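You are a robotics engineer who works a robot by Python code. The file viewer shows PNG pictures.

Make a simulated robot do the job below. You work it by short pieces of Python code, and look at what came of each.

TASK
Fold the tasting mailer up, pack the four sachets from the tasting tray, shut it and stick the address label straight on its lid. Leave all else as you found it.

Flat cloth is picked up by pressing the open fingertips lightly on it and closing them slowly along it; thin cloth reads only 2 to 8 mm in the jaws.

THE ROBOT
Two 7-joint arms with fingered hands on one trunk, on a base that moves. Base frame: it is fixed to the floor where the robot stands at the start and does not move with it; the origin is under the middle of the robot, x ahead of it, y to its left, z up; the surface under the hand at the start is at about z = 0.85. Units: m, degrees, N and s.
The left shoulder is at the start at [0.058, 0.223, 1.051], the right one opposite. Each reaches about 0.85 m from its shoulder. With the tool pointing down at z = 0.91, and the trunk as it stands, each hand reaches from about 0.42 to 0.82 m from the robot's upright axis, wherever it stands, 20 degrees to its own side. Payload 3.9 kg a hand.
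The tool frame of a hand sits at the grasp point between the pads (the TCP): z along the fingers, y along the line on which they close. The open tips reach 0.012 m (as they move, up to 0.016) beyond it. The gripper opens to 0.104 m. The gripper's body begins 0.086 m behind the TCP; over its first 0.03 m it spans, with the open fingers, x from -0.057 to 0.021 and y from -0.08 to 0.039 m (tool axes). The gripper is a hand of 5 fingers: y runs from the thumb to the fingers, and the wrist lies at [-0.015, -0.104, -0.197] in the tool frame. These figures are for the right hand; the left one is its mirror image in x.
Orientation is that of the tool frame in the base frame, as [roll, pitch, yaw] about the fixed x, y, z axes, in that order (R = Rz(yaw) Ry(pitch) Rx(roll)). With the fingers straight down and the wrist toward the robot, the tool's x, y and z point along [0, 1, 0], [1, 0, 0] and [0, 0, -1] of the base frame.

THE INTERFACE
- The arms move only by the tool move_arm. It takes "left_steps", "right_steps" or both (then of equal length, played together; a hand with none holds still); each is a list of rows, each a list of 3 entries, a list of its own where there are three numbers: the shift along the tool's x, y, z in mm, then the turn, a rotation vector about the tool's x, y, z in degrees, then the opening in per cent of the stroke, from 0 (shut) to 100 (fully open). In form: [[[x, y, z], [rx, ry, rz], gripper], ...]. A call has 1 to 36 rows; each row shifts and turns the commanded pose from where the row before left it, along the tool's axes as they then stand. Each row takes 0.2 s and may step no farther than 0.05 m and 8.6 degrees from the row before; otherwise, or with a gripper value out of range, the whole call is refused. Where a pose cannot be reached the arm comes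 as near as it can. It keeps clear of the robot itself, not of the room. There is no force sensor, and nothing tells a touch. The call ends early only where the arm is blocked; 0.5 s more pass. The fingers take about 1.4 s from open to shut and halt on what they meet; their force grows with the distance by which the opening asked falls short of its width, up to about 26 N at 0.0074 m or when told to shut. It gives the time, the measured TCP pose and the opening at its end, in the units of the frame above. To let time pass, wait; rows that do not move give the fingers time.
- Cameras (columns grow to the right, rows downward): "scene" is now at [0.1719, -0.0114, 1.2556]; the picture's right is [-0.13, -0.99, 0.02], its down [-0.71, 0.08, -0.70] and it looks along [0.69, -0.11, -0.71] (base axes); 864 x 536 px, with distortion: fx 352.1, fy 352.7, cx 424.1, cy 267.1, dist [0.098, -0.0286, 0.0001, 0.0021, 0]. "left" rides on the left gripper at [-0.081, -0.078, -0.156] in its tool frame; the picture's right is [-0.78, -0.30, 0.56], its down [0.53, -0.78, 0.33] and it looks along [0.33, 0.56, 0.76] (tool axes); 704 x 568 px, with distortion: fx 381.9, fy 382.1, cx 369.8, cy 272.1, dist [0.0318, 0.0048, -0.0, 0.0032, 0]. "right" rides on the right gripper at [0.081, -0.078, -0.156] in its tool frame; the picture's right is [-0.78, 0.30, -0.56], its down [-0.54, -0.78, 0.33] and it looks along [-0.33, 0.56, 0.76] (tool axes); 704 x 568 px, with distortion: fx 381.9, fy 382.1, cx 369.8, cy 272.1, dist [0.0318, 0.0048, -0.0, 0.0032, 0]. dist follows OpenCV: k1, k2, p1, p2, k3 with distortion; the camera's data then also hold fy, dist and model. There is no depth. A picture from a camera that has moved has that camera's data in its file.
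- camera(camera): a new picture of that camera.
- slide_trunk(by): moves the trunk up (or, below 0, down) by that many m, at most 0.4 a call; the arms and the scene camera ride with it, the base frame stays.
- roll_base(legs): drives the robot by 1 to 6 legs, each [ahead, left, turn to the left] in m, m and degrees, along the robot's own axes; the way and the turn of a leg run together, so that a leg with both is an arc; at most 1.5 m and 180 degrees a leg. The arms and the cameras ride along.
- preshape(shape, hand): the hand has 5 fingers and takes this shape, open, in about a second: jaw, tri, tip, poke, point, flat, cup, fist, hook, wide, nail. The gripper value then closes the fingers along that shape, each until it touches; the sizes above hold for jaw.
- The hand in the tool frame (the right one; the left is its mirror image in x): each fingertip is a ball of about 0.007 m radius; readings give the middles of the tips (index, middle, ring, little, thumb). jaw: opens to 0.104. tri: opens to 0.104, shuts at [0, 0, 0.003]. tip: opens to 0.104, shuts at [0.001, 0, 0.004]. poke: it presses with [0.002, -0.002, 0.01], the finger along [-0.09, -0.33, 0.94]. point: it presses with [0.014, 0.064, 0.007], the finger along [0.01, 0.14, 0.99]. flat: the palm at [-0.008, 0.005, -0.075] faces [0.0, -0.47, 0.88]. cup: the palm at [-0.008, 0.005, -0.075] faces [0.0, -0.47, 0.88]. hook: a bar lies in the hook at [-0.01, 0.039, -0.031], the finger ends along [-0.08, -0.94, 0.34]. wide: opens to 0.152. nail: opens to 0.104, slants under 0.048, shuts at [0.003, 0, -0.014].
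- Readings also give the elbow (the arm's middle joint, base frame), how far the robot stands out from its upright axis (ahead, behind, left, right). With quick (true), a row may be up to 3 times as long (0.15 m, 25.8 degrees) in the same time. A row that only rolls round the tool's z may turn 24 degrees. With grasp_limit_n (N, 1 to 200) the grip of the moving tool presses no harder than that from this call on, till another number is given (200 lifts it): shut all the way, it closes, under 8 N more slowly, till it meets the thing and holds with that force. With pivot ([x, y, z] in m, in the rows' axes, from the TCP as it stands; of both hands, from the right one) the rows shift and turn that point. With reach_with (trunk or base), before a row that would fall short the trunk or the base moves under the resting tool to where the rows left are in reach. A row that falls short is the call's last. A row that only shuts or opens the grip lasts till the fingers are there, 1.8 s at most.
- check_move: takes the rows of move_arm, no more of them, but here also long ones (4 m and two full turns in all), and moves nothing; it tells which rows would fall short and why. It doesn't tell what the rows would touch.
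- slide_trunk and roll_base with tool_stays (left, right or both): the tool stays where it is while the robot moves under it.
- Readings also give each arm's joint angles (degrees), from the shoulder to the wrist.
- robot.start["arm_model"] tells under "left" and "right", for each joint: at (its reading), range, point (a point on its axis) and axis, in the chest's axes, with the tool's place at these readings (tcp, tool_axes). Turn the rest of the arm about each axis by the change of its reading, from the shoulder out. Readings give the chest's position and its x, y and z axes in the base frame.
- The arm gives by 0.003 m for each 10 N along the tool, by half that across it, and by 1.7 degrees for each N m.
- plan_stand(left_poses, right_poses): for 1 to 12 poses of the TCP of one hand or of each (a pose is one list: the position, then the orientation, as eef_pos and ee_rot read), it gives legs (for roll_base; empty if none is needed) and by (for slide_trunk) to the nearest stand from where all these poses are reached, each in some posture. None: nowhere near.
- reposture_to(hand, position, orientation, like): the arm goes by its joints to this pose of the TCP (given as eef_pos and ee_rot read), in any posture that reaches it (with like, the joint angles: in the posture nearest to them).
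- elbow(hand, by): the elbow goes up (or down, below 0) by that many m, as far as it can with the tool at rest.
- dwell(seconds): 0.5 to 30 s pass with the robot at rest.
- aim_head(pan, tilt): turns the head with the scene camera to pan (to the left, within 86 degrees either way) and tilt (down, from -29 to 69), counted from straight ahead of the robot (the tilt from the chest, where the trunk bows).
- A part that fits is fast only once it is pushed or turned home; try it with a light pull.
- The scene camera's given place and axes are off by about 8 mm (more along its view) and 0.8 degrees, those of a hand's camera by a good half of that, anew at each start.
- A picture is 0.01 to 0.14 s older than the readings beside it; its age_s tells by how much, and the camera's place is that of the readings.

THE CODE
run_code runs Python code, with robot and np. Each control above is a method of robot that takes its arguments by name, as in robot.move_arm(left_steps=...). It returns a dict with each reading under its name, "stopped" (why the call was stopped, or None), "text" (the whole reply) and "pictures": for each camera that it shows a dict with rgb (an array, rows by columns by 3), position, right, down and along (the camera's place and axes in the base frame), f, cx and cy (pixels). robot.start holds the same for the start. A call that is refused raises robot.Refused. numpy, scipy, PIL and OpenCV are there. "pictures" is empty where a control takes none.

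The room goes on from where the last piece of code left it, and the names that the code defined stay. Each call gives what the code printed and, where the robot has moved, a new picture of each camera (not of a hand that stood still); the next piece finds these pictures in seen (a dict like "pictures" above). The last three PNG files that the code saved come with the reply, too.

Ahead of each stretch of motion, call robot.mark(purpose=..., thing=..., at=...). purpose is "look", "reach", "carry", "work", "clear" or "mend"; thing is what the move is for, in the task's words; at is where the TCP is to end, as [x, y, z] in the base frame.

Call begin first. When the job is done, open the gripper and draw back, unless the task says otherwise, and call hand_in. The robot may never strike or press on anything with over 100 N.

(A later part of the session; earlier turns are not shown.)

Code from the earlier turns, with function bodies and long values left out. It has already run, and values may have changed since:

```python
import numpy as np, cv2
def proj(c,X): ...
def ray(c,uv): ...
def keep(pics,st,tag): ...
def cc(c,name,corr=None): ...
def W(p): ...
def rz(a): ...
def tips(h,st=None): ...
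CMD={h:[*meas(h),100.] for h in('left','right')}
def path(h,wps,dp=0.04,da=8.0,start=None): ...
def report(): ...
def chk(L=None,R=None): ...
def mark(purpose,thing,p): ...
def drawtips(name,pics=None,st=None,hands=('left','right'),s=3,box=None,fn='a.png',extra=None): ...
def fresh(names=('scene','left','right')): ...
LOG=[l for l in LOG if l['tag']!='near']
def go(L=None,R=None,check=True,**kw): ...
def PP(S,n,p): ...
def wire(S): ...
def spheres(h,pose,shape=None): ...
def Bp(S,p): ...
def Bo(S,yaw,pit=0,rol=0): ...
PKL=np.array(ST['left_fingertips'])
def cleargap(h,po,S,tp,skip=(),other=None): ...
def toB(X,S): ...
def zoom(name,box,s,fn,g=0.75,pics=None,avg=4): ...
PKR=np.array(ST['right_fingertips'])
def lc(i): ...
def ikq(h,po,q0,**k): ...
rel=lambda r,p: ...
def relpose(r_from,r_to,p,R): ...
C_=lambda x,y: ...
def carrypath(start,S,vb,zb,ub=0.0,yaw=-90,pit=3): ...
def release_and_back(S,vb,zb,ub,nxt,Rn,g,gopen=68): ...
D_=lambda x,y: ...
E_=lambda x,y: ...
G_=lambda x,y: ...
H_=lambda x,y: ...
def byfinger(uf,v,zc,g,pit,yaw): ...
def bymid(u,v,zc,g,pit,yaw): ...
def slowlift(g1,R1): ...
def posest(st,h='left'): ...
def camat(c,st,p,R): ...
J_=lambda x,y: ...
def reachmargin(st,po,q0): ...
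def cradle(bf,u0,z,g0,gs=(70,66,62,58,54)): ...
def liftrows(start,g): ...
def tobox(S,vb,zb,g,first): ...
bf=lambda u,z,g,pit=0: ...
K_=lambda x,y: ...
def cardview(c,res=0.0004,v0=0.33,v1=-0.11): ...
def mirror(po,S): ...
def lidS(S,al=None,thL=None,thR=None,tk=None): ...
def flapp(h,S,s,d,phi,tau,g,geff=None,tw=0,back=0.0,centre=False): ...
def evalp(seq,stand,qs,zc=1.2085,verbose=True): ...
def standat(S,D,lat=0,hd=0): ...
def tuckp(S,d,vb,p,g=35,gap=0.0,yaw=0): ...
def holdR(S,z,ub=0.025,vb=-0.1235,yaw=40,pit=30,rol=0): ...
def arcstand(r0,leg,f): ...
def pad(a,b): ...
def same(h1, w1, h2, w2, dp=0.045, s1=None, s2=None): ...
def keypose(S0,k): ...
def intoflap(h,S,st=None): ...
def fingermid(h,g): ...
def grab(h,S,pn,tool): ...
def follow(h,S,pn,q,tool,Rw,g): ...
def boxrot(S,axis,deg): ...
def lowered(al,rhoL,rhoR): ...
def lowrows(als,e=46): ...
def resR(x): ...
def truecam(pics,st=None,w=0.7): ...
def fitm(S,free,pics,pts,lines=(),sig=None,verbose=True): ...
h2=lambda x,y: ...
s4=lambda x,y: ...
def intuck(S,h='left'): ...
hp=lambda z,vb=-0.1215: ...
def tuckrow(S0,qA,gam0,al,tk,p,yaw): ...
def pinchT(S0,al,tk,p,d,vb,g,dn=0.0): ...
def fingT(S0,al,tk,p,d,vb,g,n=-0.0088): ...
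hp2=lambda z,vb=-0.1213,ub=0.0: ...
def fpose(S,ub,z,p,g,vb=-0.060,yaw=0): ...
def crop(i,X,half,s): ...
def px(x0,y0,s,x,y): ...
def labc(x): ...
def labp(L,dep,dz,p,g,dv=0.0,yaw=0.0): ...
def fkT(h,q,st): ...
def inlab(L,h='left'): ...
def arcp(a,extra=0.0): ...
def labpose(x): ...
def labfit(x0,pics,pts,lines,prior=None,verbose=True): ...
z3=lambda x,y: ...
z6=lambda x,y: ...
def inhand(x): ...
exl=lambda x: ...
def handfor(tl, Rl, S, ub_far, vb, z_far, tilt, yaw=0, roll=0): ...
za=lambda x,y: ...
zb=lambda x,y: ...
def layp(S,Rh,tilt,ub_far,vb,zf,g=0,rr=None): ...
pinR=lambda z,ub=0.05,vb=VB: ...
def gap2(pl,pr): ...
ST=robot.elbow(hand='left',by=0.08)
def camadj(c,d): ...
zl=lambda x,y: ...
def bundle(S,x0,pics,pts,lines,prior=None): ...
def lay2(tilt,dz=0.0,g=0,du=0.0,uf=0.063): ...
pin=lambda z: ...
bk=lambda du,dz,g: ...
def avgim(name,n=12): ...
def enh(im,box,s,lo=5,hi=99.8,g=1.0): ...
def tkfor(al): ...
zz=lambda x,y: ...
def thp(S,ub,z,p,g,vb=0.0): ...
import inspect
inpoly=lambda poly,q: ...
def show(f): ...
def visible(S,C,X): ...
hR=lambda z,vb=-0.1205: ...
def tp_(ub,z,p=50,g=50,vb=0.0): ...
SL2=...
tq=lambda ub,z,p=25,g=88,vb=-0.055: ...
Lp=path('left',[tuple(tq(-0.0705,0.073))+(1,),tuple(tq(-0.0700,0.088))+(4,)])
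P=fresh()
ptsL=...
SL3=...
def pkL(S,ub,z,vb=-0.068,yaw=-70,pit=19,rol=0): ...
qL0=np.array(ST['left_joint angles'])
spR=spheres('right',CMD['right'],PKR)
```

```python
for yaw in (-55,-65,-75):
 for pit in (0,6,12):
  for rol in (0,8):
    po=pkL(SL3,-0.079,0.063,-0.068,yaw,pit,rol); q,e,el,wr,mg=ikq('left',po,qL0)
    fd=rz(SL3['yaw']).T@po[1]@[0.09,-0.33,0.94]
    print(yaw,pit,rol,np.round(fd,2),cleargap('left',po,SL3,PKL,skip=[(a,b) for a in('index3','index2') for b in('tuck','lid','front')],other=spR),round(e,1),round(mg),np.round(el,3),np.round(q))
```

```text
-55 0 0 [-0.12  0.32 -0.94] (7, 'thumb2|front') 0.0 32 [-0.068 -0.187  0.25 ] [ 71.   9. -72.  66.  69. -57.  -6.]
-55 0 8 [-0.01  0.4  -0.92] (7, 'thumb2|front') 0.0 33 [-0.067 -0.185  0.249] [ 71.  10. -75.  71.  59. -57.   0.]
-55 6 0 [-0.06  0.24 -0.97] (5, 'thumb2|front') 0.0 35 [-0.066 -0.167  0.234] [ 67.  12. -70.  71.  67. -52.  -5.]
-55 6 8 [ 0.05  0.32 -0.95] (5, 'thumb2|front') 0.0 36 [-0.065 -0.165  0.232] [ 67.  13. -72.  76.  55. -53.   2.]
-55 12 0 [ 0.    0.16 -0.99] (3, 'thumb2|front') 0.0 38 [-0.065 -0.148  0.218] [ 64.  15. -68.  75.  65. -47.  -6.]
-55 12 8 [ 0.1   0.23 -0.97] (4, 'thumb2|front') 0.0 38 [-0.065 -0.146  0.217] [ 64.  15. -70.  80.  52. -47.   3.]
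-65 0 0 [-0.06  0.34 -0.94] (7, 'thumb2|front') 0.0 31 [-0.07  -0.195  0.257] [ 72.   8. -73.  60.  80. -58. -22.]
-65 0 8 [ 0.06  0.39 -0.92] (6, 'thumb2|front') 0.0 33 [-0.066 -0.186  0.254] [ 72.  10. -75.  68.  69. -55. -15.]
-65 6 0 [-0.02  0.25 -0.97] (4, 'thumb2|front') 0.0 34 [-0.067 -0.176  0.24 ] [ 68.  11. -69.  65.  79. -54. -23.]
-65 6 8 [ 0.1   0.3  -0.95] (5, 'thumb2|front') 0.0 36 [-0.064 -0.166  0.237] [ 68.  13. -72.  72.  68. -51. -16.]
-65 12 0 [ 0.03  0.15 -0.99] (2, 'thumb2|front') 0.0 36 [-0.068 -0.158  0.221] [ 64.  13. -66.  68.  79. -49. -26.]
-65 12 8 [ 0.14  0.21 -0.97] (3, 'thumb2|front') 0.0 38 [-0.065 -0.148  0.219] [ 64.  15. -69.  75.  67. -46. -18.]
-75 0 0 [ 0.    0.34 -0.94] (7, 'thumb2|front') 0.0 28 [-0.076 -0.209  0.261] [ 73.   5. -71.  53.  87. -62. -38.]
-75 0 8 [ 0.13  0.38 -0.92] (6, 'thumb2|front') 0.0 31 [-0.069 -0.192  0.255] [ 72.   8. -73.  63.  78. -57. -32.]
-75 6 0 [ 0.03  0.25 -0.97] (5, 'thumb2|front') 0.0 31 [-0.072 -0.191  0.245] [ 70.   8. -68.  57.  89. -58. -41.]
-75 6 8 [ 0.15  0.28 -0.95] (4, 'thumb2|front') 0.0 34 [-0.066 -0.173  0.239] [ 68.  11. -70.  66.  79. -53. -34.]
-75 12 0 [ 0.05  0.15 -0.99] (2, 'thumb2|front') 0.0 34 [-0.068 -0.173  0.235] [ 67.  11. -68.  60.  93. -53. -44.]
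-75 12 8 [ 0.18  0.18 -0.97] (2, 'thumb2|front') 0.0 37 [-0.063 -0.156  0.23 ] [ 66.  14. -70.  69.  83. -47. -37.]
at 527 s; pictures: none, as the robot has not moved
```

```python
mark('mend','mailer lid (raise it a little to find the address label)',pkL(SL3,-0.0785,0.084,-0.068,-70,4,0)[0])
ST=robot.preshape(shape='poke',hand='left'); CMD['left'][2]=100
report()
pk=lambda ub,z,vb=-0.068: pkL(SL3,ub,z,vb,-70,4,0)[:2]+[100]
Lp=path('left',[tuple(pkL(SL3,-0.070,0.102,-0.064,-52,9,0)[:2])+(100,),tuple(pk(-0.0785,0.084))+(3,)],dp=0.03)
for a in Lp: print(cleargap('left',a,SL3,PKL,other=spR))
chk(L=Lp)
print(PKL*1000)
```

```text
left poke p [ 0.0035 -0.6154  0.1134] err mm [-0.7 -0.9  0.8] rot [-0.2  0.2 -0.2] w 0.0 elbow [-0.11 -0.2   0.19] q [59.5, 3.0, -65.6, 79.2, -1.4, -73.3, 65.0]
   tips tool [[-1.7, 4.3, 4.3], [9.7, -3.3, -44.8], [25.0, -7.4, -52.3], [39.3, -8.5, -56.7], [-9.6, 1.1, -38.7]]
   tips bench [[7.2, -620.1, 111.3], [-8.9, -594.7, 152.5], [-5.7, -578.3, 157.6], [0.2, -565.0, 161.2], [-14.7, -614.3, 148.9]]
right poke p [-0.005  -0.6933  0.0831] err mm [-1.  -1.8  7.9] rot [-0.2  0.3 -0.2] w 0.0001 elbow [-0.5  -0.63  0.13] q [38.4, 25.1, -29.4, 63.8, 124.5, -30.8, -68.8]
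   tips tool [[2.1, 1.0, 3.3], [-8.6, -3.6, -46.6], [-25.1, -7.0, -54.8], [-36.8, -9.7, -62.5], [6.6, -2.7, -41.0]]
   tips bench [[-2.2, -690.4, 82.7], [-40.8, -716.2, 104.3], [-46.6, -733.7, 101.0], [-52.3, -746.7, 99.4], [-38.4, -700.3, 106.9]]
(29, 'index3|lid')
(28, 'index3|lid')
(27, 'index3|lid')
(27, 'index3|lid')
(26, 'index3|lid')
(25, 'index3|lid')
(24, 'index3|lid')
(18, 'index3|front')
(12, 'index3|front')
(5, 'index3|front')
every row is in reach
left fingertips at the last pose, as now bent (base frame): [[0.289, -0.543, 0.934], [0.305, -0.54, 0.982], [0.32, -0.546, 0.989], [0.333, -0.553, 0.992], [0.287, -0.533, 0.976]]
[[ -3.2  -0.5   3. ]
 [  9.4  -4.9 -47.1]
 [ 24.3  -7.5 -54.4]
 [ 36.9  -7.8 -60.8]
 [ -5.7  -3.6 -41.2]]
at 528 s; pictures: scene, left
```

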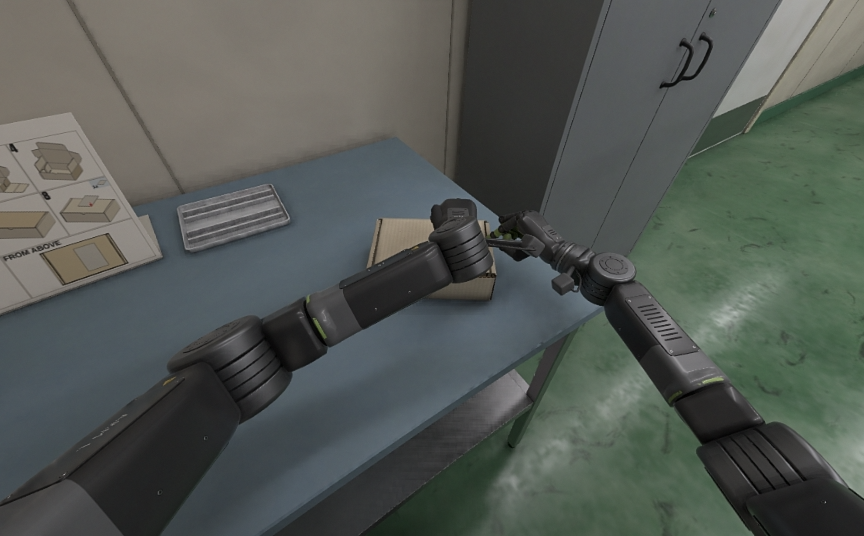

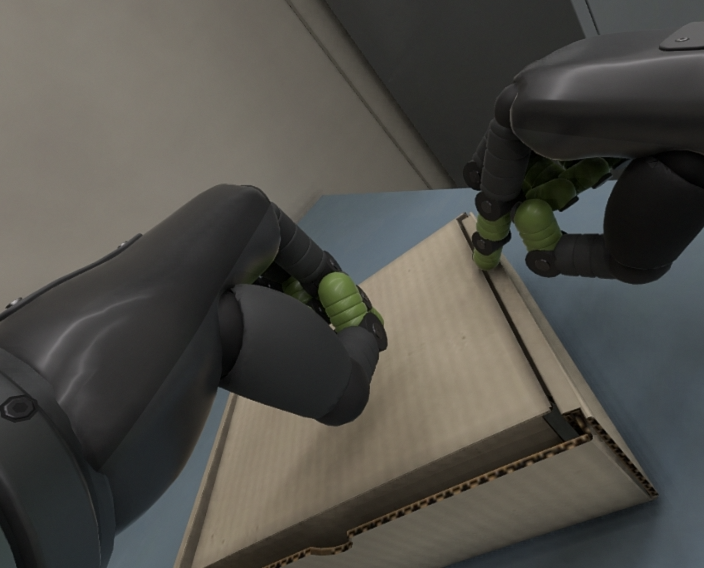

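```python
CMD['left'][2]=0
pk=lambda ub,z,vb=-0.068: pkL(SL3,ub,z,vb,-70,4,0)
Lp=path('left',[tuple(pkL(SL3,-0.070,0.102,-0.064,-52,9,0)),tuple(pk(-0.0785,0.084))+(3,)],dp=0.03)
go(L=Lp)
P=fresh()
print('finger in box',np.round(toB(W(tips('left')[0]),SL3)*1000,1))
drawtips('left',pics=P,s=2,fn='a.png',extra=wire(SL3))
drawtips('right',pics=P,s=3,box=(0,170,400,500),fn='b.png',extra=wire(SL3))
```

```text
t 530.9
left poke p [-0.0446 -0.5938  0.0863] err mm [ 0.9 -1.  -0.7] rot [-0. -0.  0.] w 0.0 elbow [-0.06 -0.19  0.25] q [70.7, 8.9, -67.2, 61.7, 81.9, -59.7, -29.4]
   tips tool [[-2.0, 1.4, 3.0], [9.3, -4.6, -46.6], [26.0, -7.4, -54.4], [36.9, -9.5, -61.7], [-6.3, -3.1, -40.8]]
   tips bench [[-47.0, -594.8, 83.4], [-33.6, -588.8, 132.5], [-16.6, -590.1, 140.1], [-5.4, -590.6, 147.2], [-49.1, -586.4, 126.8]]
right poke p [-0.005  -0.6931  0.0835] err mm [-1.  -1.6  8.3] rot [-0.4  0.2 -0.2] w 0.0001 elbow [-0.5  -0.63  0.13] q [38.2, 25.0, -29.3, 63.8, 124.6, -30.8, -69.0]
   tips tool [[2.2, 0.5, 3.9], [-8.6, -3.6, -46.6], [-25.1, -7.0, -54.8], [-36.8, -9.7, -62.5], [6.6, -2.7, -41.0]]
   tips bench [[-2.0, -689.8, 82.4], [-40.9, -715.8, 104.7], [-46.7, -733.3, 101.3], [-52.4, -746.3, 99.8], [-38.4, -700.0, 107.2]]
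finger in box [-75.4 -69.6  83.4]
at 531 s; pictures: scene, left, a.png, b.png
```

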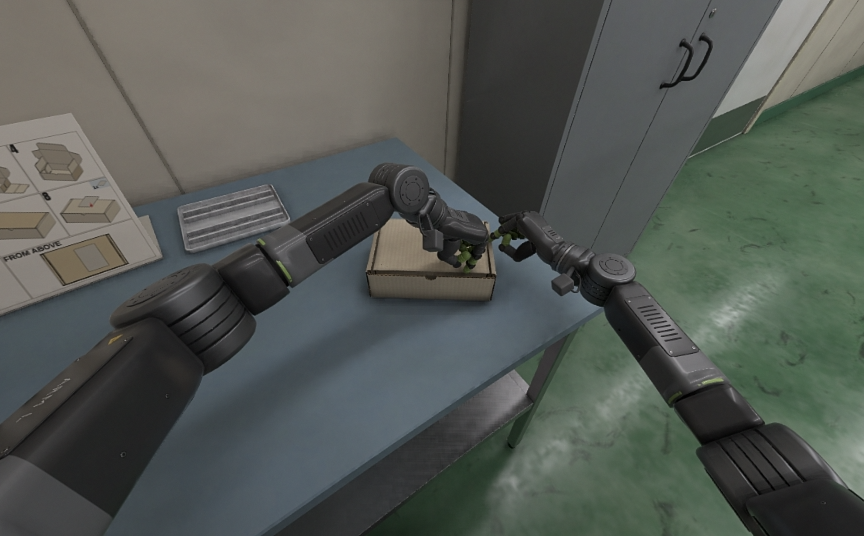

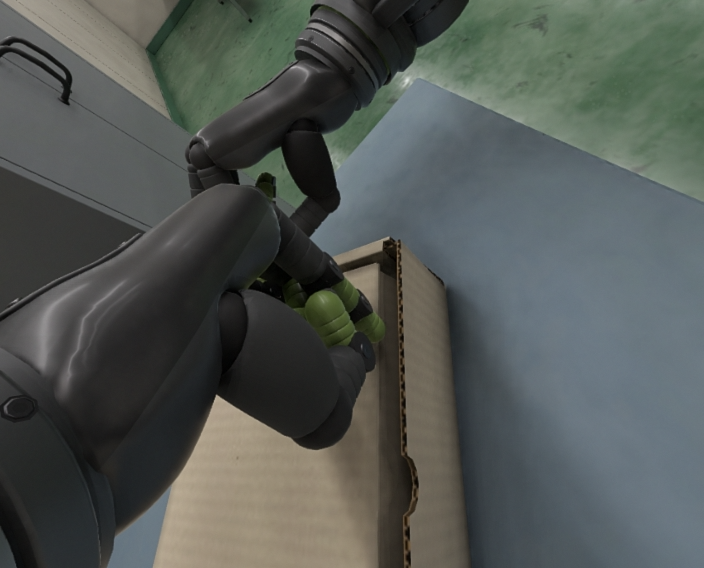

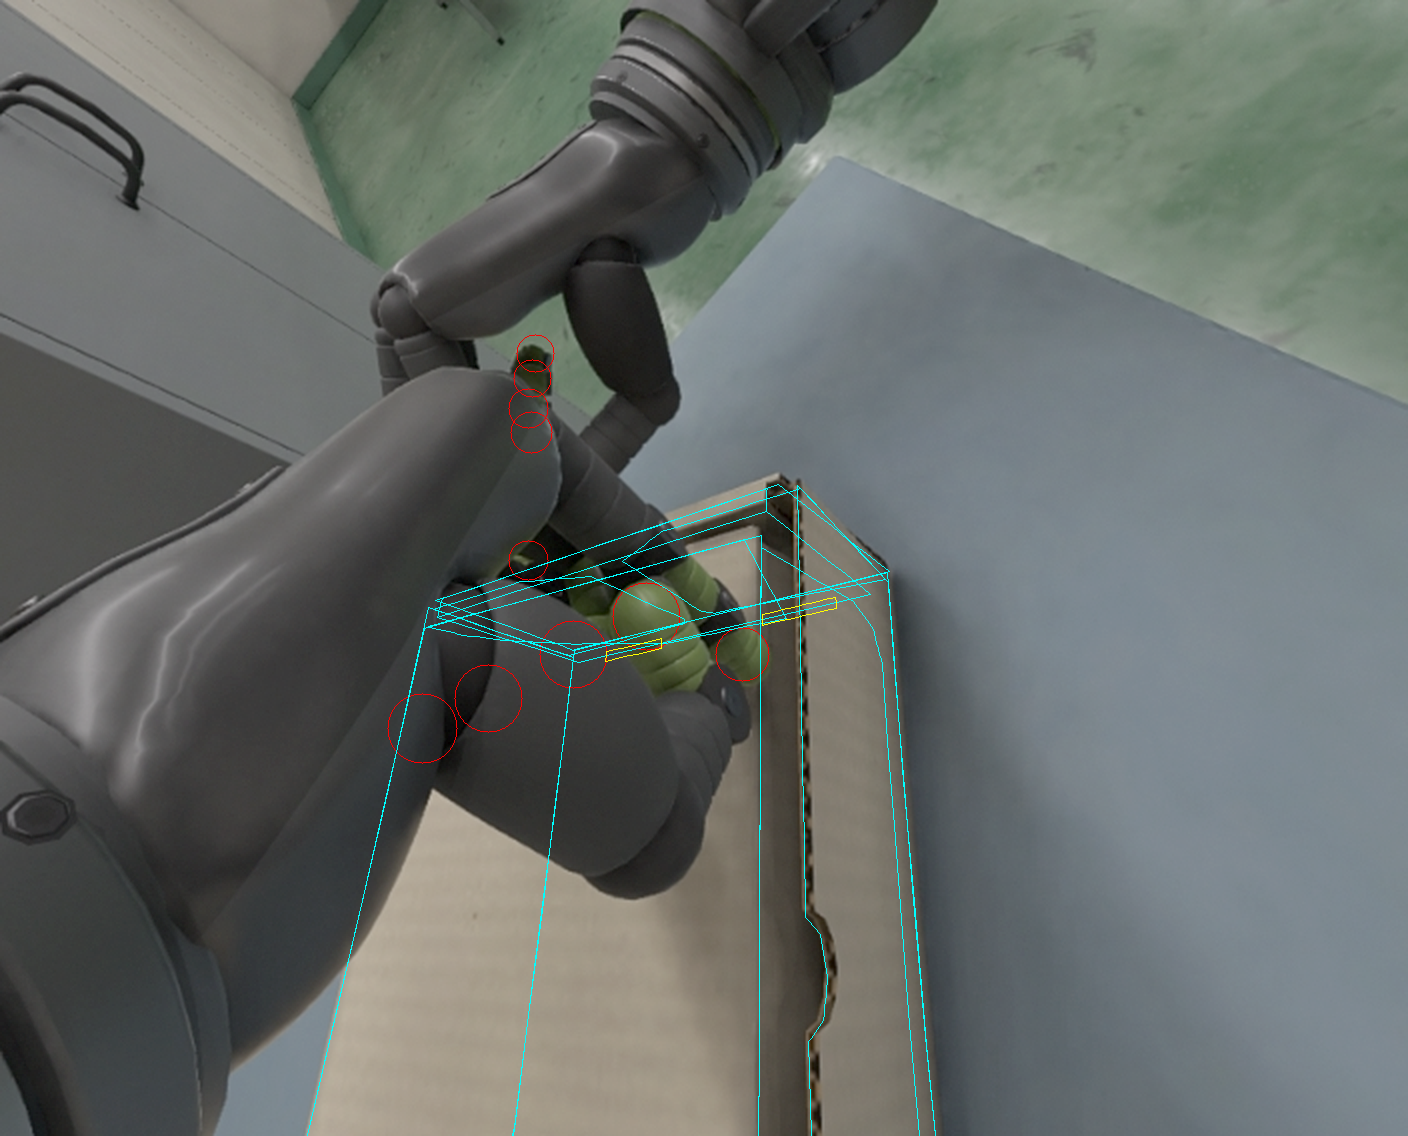

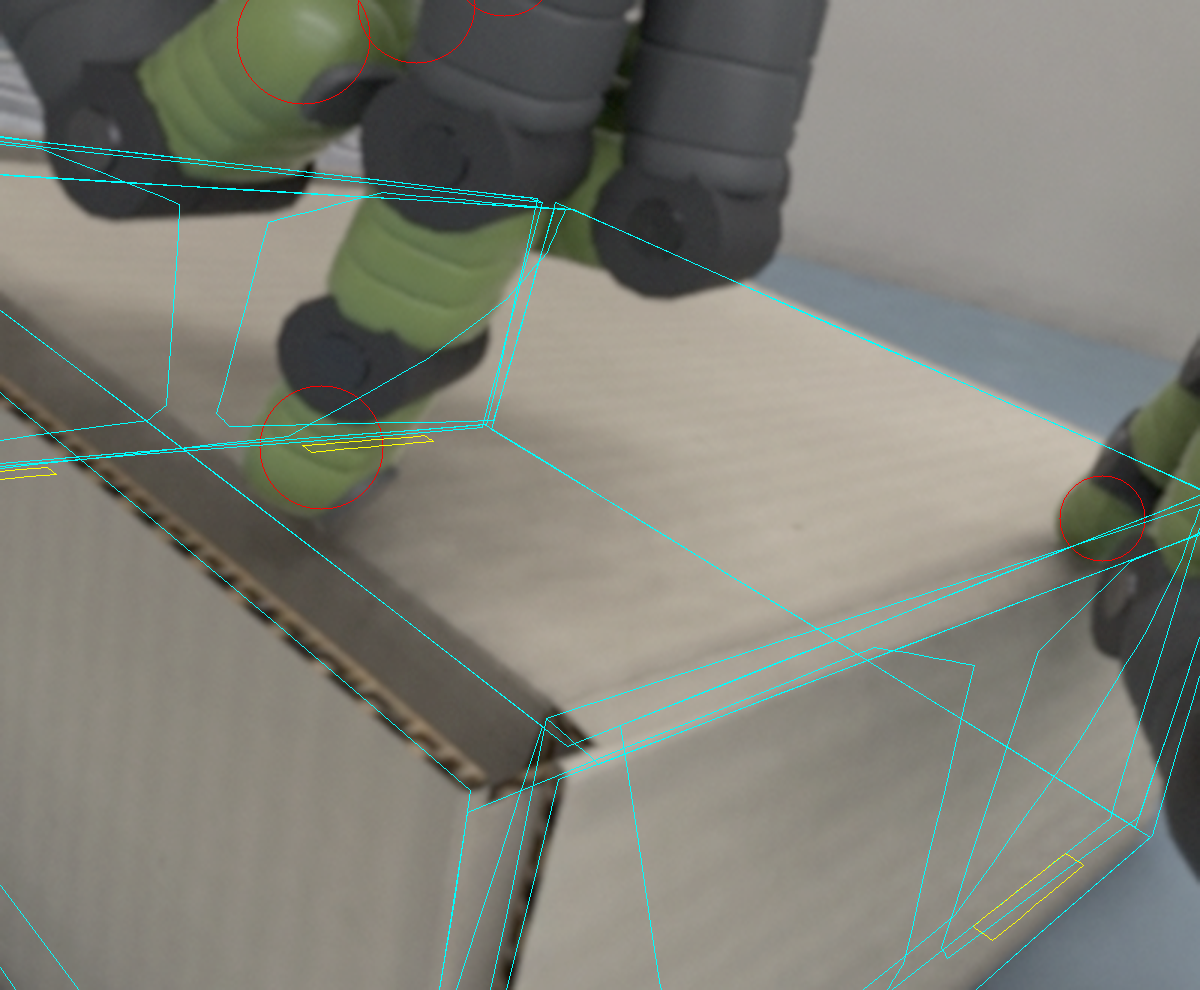

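```python
Lp=path('left',[tuple(pk(-0.0820,0.078))+(1,),tuple(pk(-0.0822,0.062))+(4,)])
go(L=Lp)
P=fresh()
print('finger in box',np.round(toB(W(tips('left')[0]),SL3)*1000,1))
drawtips('left',pics=P,s=4,box=(280,210,480,460),fn='a.png',extra=wire(SL3))
drawtips('right',pics=P,s=3,box=(0,170,400,500),fn='b.png',extra=wire(SL3))
```

```text
t 532.5
left poke p [-0.0469 -0.5899  0.0664] err mm [1.6 0.8 1.4] rot [-0.   0.  -0.1] w 0.0 elbow [-0.07 -0.19  0.24] q [68.5, 9.1, -67.6, 61.9, 80.8, -58.0, -29.9]
   tips tool [[-2.2, -0.2, 3.0], [9.3, -4.6, -46.6], [26.0, -7.4, -54.4], [36.9, -9.5, -61.7], [-6.3, -3.1, -40.8]]
   tips bench [[-49.0, -589.3, 63.4], [-35.8, -584.8, 112.6], [-18.8, -586.1, 120.2], [-7.6, -586.6, 127.3], [-51.4, -582.4, 106.9]]
right poke p [-0.0032 -0.6931  0.0856] err mm [ 0.7 -1.6 10.4] rot [-0.4  0.2 -0.2] w 0.0001 elbow [-0.5  -0.63  0.13] q [38.3, 25.0, -29.3, 63.8, 124.6, -30.8, -69.0]
   tips tool [[3.1, -1.3, 1.7], [-8.6, -3.6, -46.6], [-25.1, -7.0, -54.8], [-36.8, -9.7, -62.5], [6.2, -3.2, -41.6]]
   tips bench [[-3.3, -689.4, 84.7], [-39.2, -715.8, 106.8], [-45.0, -733.3, 103.4], [-50.7, -746.3, 101.9], [-37.4, -700.5, 109.1]]
finger in box [-80.3 -66.3  63.4]
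at 532 s; pictures: scene, left, a.png, b.png
```

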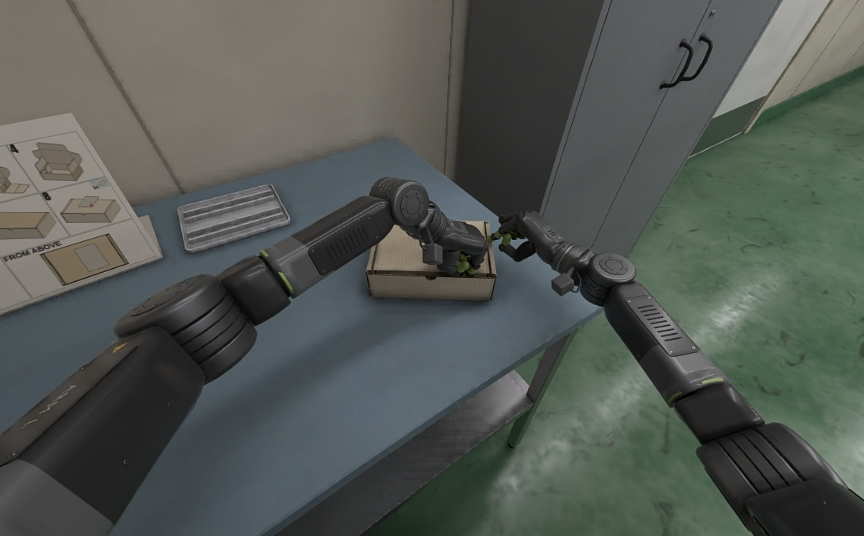

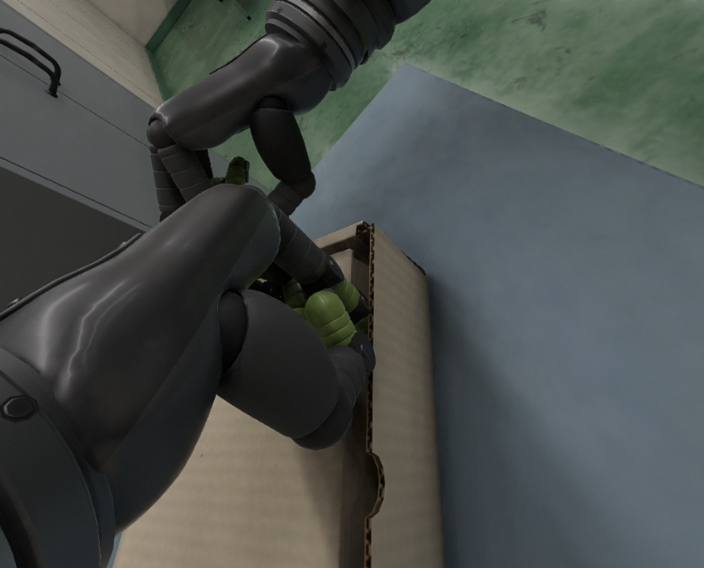

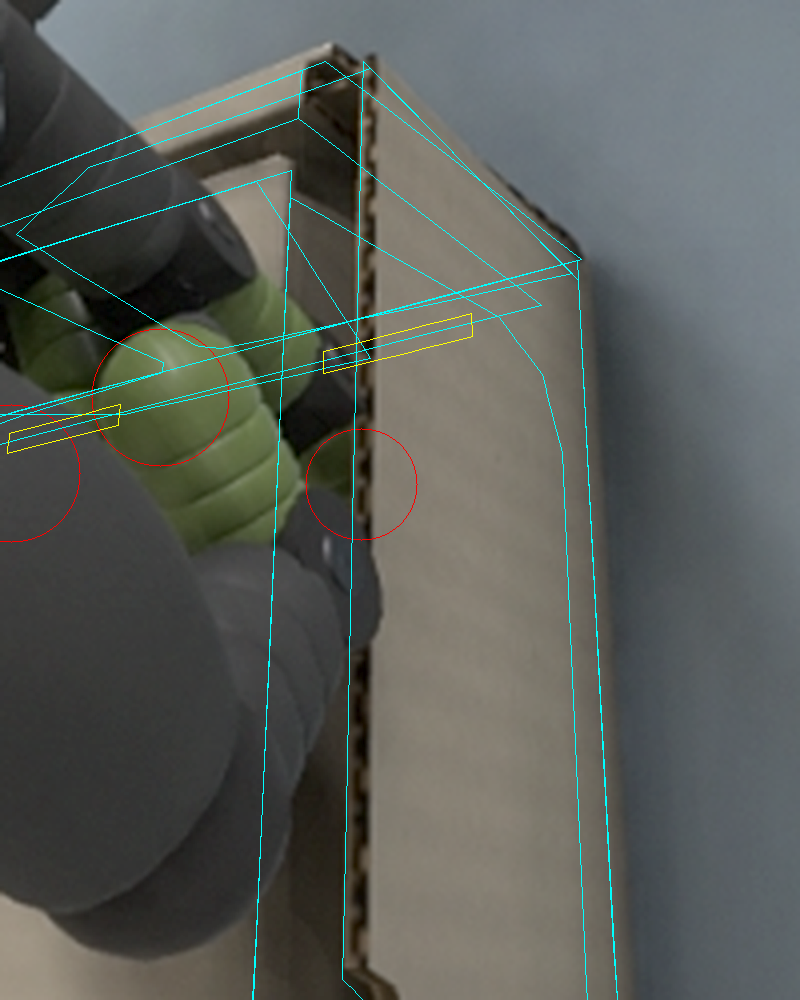

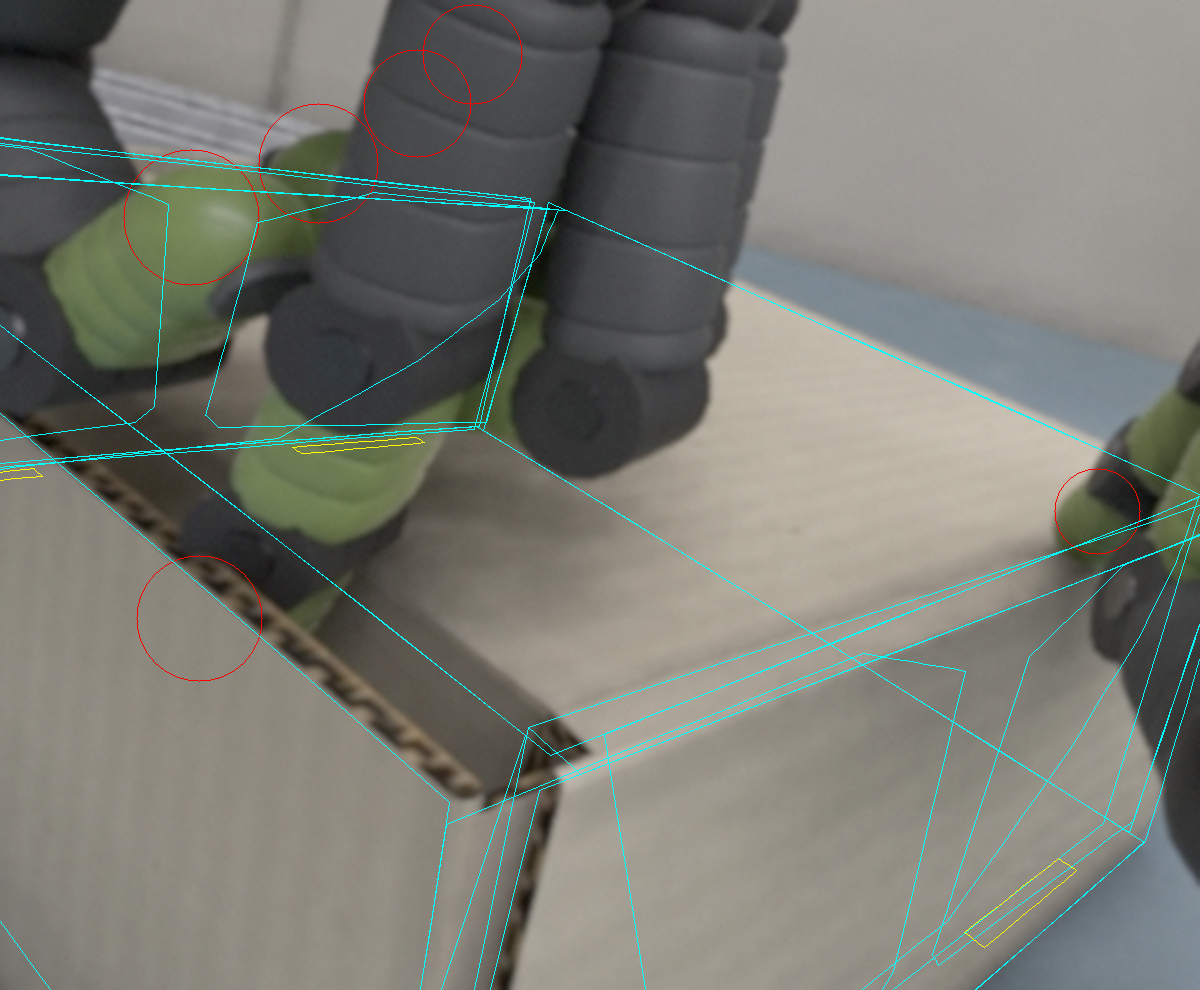

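```python
Lp=path('left',[tuple(pk(-0.0755,0.062))+(2,),tuple(pk(-0.0750,0.080))+(5,)])
go(L=Lp)
P=fresh()
print('finger in box',np.round(toB(W(tips('left')[0]),SL3)*1000,1))
drawtips('right',pics=P,s=3,box=(0,170,400,500),fn='b.png',extra=wire(SL3))
```

```text
t 534.4
left poke p [-0.0439 -0.5951  0.0814] err mm [-1.2 -0.3 -1.6] rot [ 0.1 -0.2  0. ] w 0.0 elbow [-0.07 -0.19  0.25] q [70.1, 8.2, -66.6, 60.3, 81.5, -59.7, -30.4]
   tips tool [[-2.8, -3.5, 2.0], [9.3, -4.6, -46.6], [26.0, -7.4, -54.4], [36.9, -9.5, -61.7], [-6.3, -3.1, -40.8]]
   tips bench [[-45.7, -591.2, 79.2], [-32.7, -590.2, 127.5], [-15.7, -591.6, 135.1], [-4.5, -592.1, 142.2], [-48.3, -587.8, 121.9]]
right poke p [-0.0042 -0.6937  0.0821] err mm [-0.2 -2.1  6.9] rot [-0.3  0.2 -0.2] w 0.0001 elbow [-0.5  -0.63  0.13] q [38.2, 25.0, -29.3, 63.7, 124.6, -30.8, -69.1]
   tips tool [[1.8, 0.6, 2.4], [-8.6, -3.6, -46.6], [-25.1, -7.0, -54.8], [-36.8, -9.7, -62.5], [5.8, -2.7, -40.8]]
   tips bench [[-2.3, -691.3, 81.8], [-40.1, -716.5, 103.3], [-45.9, -734.0, 99.9], [-51.6, -747.0, 98.4], [-37.4, -701.3, 105.4]]
finger in box [-76.5 -65.9  79.2]
at 534 s; pictures: scene, left, b.png
```

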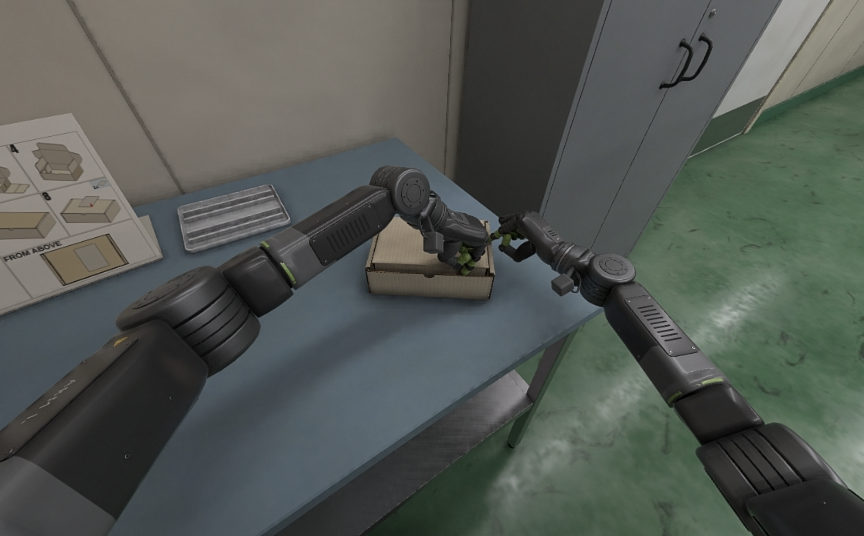

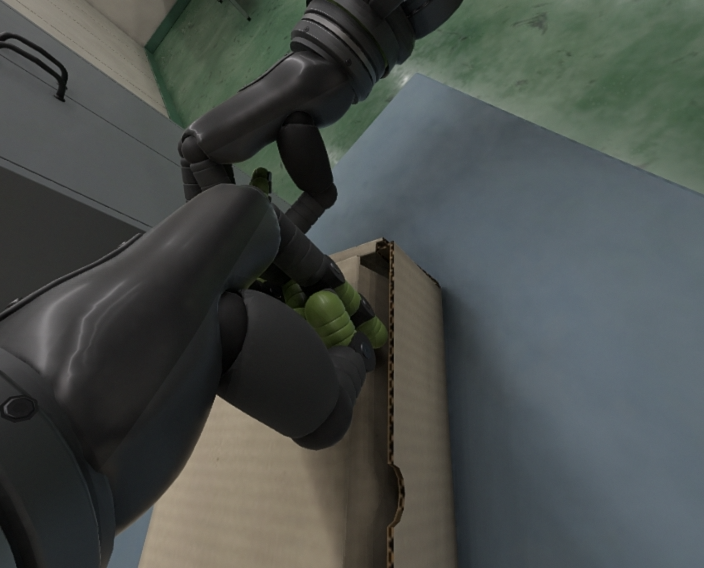

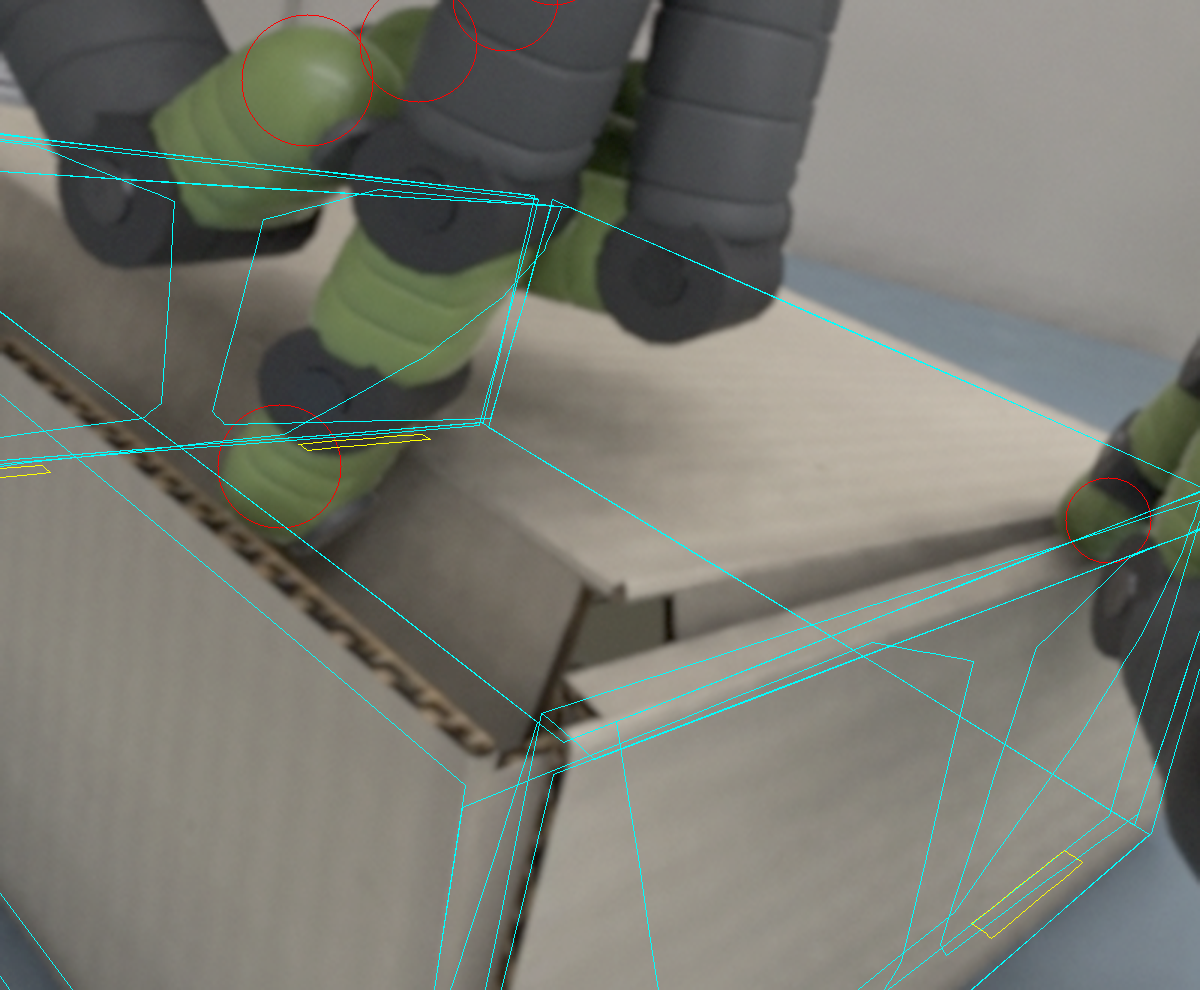

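```python
zoom('right',(170,345,260,415),12,'a.png',pics=P,avg=8)
im=P['right']['rgb'].astype(float); print(im[374:384,203:218].reshape(-1,3).mean(0), im[374:380,228:240].reshape(-1,3).mean(0))
c=cc(P['right'],'right')
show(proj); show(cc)
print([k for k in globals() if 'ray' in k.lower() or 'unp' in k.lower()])
print(list(LOG.keys())[-40:] if isinstance(LOG,dict) else len(LOG))
```

```text
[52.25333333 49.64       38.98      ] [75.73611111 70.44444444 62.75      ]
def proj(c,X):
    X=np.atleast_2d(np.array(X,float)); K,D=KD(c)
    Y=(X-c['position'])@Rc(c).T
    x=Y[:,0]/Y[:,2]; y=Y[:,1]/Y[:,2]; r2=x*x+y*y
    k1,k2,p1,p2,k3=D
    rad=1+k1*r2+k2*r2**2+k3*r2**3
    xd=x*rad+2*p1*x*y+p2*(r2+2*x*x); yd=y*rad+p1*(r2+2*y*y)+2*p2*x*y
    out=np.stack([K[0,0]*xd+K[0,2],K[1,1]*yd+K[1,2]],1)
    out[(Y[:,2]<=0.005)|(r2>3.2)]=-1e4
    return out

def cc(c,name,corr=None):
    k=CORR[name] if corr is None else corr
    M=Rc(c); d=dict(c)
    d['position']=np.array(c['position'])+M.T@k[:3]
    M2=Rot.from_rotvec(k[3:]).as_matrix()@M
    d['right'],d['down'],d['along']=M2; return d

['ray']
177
at 534 s; pictures: a.png
```

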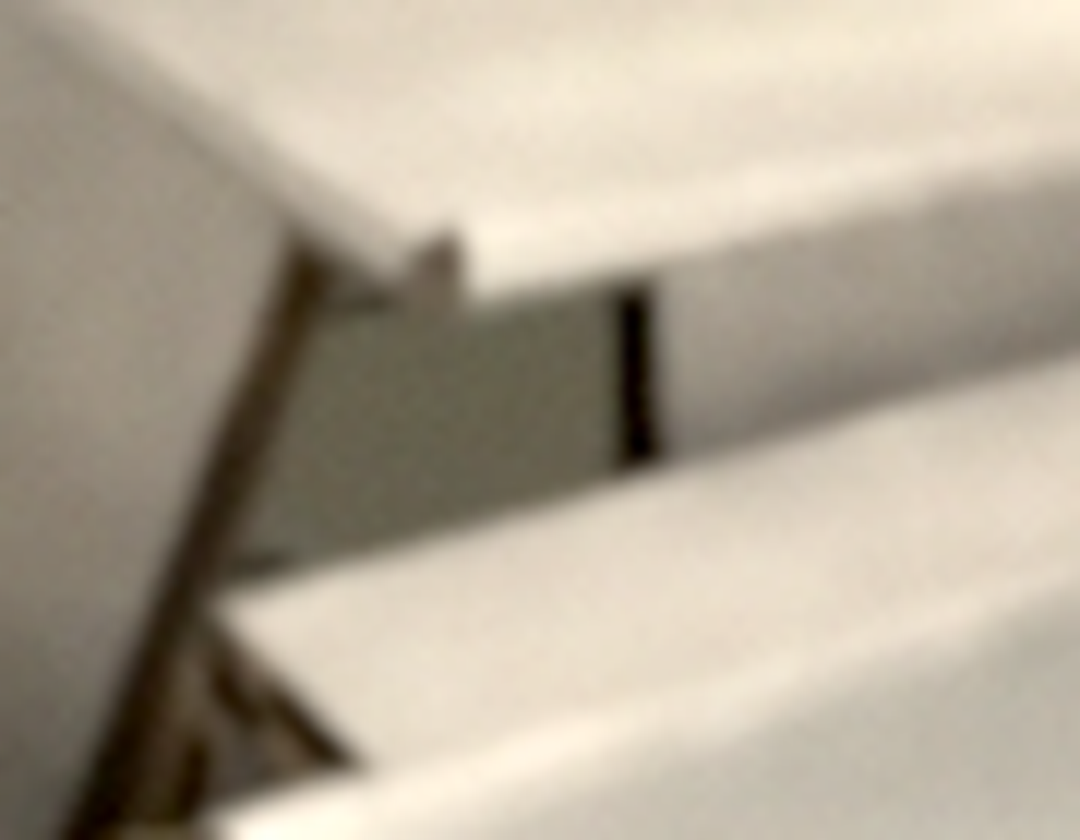

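```python
Lp=path('left',[tuple(pk(-0.0735,0.099))+(5,)])
go(L=Lp)
P=fresh()
print('finger in box',np.round(toB(W(tips('left')[0]),SL3)*1000,1))
zoom('right',(150,290,290,420),8,'a.png',pics=P,avg=8)
```

```text
t 535.8
left poke p [-0.043  -0.596   0.1021] err mm [-1.5 -0.2  0.1] rot [ 0.   0.1 -0. ] w 0.0 elbow [-0.07 -0.19  0.26] q [71.8, 8.2, -65.9, 60.8, 81.8, -61.3, -29.3]
   tips tool [[-2.7, -0.3, 3.2], [9.3, -4.6, -46.6], [26.0, -7.4, -54.4], [36.9, -9.5, -61.7], [-6.3, -3.1, -40.8]]
   tips bench [[-45.6, -595.2, 98.9], [-32.0, -590.9, 148.3], [-15.0, -592.2, 155.9], [-3.8, -592.6, 163.1], [-47.5, -588.5, 142.6]]
right poke p [-0.0046 -0.6931  0.0837] err mm [-0.7 -1.5  8.5] rot [-0.1  0.1 -0. ] w 0.0001 elbow [-0.5  -0.64  0.13] q [38.1, 25.1, -29.3, 63.8, 124.6, -30.9, -69.0]
   tips tool [[1.9, 2.7, 4.2], [-8.6, -3.6, -46.6], [-25.1, -7.0, -54.8], [-36.8, -9.7, -62.5], [5.8, -2.7, -40.8]]
   tips bench [[-0.0, -690.4, 83.9], [-40.5, -715.8, 105.0], [-46.3, -733.3, 101.7], [-52.0, -746.3, 100.2], [-37.7, -700.7, 107.2]]
finger in box [-74.1 -69.1  98.9]
at 536 s; pictures: scene, left, a.png
```

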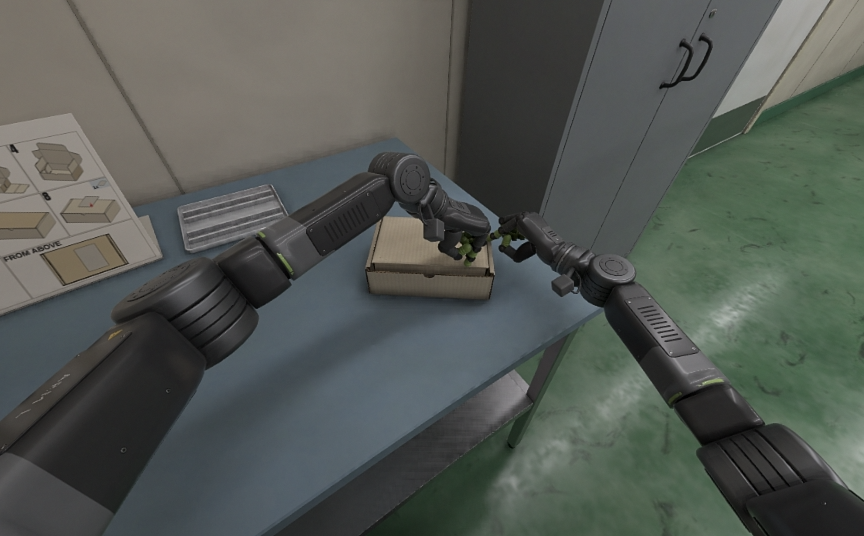

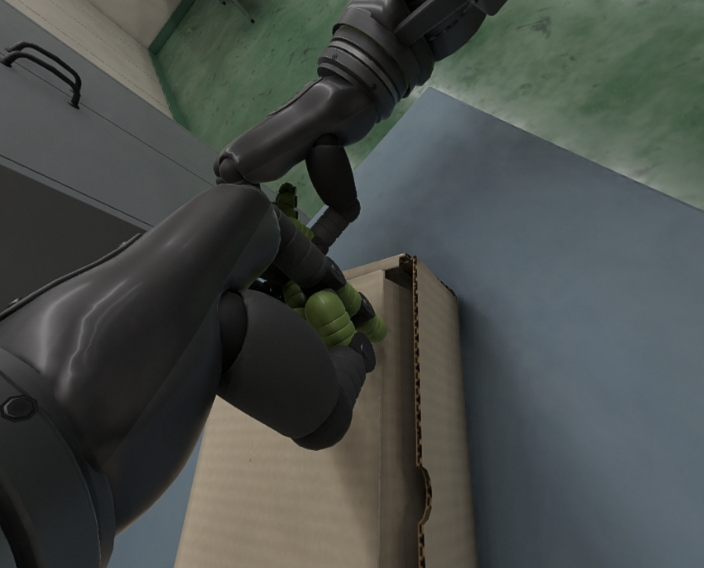

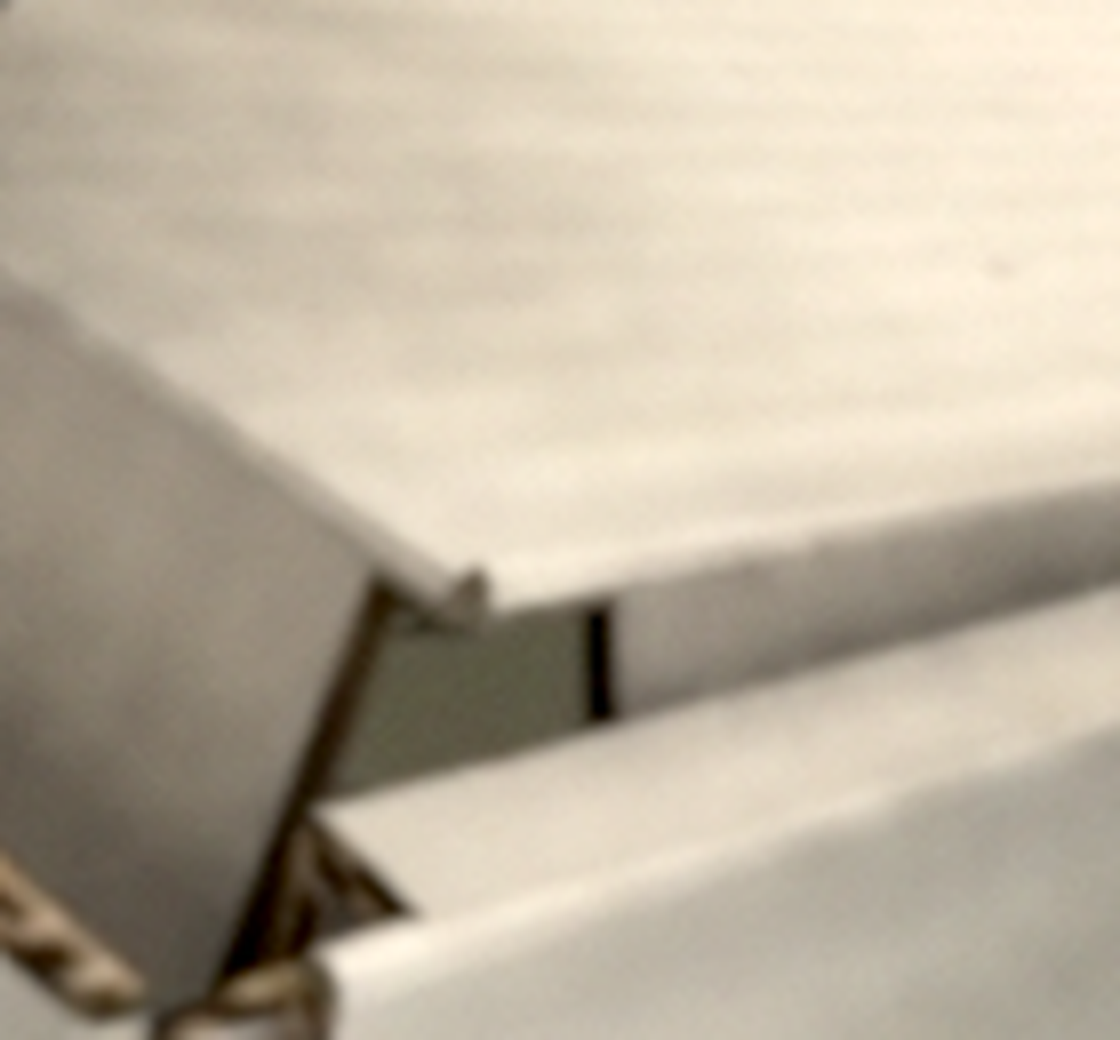

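```python
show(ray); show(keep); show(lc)
keep(P,'peek1') if len(inspect.signature(keep).parameters)==2 else None
print(type(LOG)); 
try:
    print([ (i,l[0] if not isinstance(l,dict) else list(l.keys())) for i,l in enumerate(LOG)][-5:])
except Exception as e: print(e)
```

```text
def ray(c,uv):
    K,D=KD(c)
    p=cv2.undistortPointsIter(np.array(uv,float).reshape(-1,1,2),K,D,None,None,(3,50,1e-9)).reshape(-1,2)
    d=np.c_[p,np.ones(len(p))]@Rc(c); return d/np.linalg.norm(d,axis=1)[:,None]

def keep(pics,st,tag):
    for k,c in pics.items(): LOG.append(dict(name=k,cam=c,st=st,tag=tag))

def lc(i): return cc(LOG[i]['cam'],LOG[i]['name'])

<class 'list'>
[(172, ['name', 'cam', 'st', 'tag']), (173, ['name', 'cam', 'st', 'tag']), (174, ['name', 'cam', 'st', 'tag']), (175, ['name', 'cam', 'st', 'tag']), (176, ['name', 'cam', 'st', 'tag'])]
at 536 s; pictures: none, as the robot has not moved
```

```python
keep(P,ST,'peek1')
print([(i,l['name'],l['tag']) for i,l in enumerate(LOG)][95:])
c=cc(P['right'],'right'); C=toB(c['position'],SL3); print('cam',np.round(C,3))
for uv in [(200,370),(222,368),(222,378),(193,388),(208,376)]:
    d=ray(c,[uv])[0]; d=toB(np.array(c['position'])+d,SL3)-C
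    print(uv,[np.round((C+d*(z-C[2])/d[2])*1000).tolist() for z in (0.07,0.05,0.03,0.015,0.003)])
```

```text
[(95, 'right', 'two_in'), (96, 'scene', 'over_cherry'), (97, 'left', 'over_cherry'), (98, 'right', 'over_cherry'), (99, 'scene', 'over_mint'), (100, 'left', 'over_mint'), (101, 'right', 'over_mint'), (102, 'scene', 'four_in'), (103, 'left', 'four_in'), (104, 'right', 'four_in'), (105, 'scene', 'square'), (106, 'left', 'square'), (107, 'right', 'square'), (108, 'scene', 'preflap'), (109, 'left', 'preflap'), (110, 'right', 'preflap'), (111, 'scene', 'flapspinched'), (112, 'left', 'flapspinched'), (113, 'right', 'flapspinched'), (114, 'scene', 'flaps62'), (115, 'left', 'flaps62'), (116, 'right', 'flaps62'), (117, 'scene', 'flaps98'), (118, 'left', 'flaps98'), (119, 'right', 'flaps98'), (120, 'scene', 'flaps100'), (121, 'left', 'flaps100'), (122, 'right', 'flaps100'), (123, 'scene', 'lid32'), (124, 'left', 'lid32'), (125, 'right', 'lid32'), (126, 'scene', 'lid44'), (127, 'left', 'lid44'), (128, 'right', 'lid44'), (129, 'scene', 'leftout'), (130, 'left', 'leftout'), (131, 'right', 'leftout'), (132, 'scene', 'overtuck'), (133, 'left', 'overtuck'), (134, 'right', 'overtuck'), (135, 'scene', 'tuckheld'), (136, 'left', 'tuckheld'), (137, 'right', 'tuckheld'), (138, 'scene', 'wallheld'), (139, 'left', 'wallheld'), (140, 'right', 'wallheld'), (141, 'scene', 'tuck45'), (142, 'left', 'tuck45'), (143, 'right', 'tuck45'), (144, 'scene', 'tuckpinch'), (145, 'left', 'tuckpinch'), (146, 'right', 'tuckpinch'), (147, 'scene', 'tucklead'), (148, 'left', 'tucklead'), (149, 'right', 'tucklead'), (150, 'scene', 'shut'), (151, 'left', 'shut'), (152, 'right', 'shut'), (153, 'scene', 'label_far'), (154, 'left', 'label_far'), (155, 'right', 'label_far'), (156, 'scene', 'label_pre'), (157,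 'left', 'label_pre'), (158, 'right', 'label_pre'), (159, 'scene', 'label_up'), (160, 'left', 'label_up'), (161, 'right', 'label_up'), (162, 'scene', 'label_over'), (163, 'left', 'label_over'), (164, 'right', 'label_over'), (165, 'scene', 'label_hover'), (166, 'left', 'label_hover'), (167, 'right', 'label_hover'), (168, 'scene', 'label_down'), (169, 'left', 'label_down'), (170, 'right', 'label_down'), (171, 'scene', 'label_rel'), (172, 'left', 'label_rel'), (173, 'right', 'label_rel'), (174, 'scene', 'label_lift'), (175, 'left', 'label_lift'), (176, 'right', 'label_lift'), (177, 'scene', 'peek1'), (178, 'left', 'peek1'), (179, 'right', 'peek1')]
cam [-0.146 -0.198  0.14 ]
(200, 370) [[-53.0, -95.0, 70.0], [-26.0, -65.0, 50.0], [0.0, -36.0, 30.0], [20.0, -14.0, 15.0], [36.0, 4.0, 3.0]]
(222, 368) [[-45.0, -97.0, 70.0], [-16.0, -68.0, 50.0], [13.0, -39.0, 30.0], [34.0, -18.0, 15.0], [52.0, -0.0, 3.0]]
(222, 378) [[-50.0, -103.0, 70.0], [-22.0, -76.0, 50.0], [5.0, -49.0, 30.0], [26.0, -28.0, 15.0], [42.0, -12.0, 3.0]]
(193, 388) [[-62.0, -104.0, 70.0], [-38.0, -77.0, 50.0], [-14.0, -50.0, 30.0], [4.0, -30.0, 15.0], [18.0, -14.0, 3.0]]
(208, 376) [[-53.0, -100.0, 70.0], [-27.0, -71.0, 50.0], [-0.0, -43.0, 30.0], [20.0, -22.0, 15.0], [36.0, -5.0, 3.0]]
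at 536 s; pictures: none, as the robot has not moved
```

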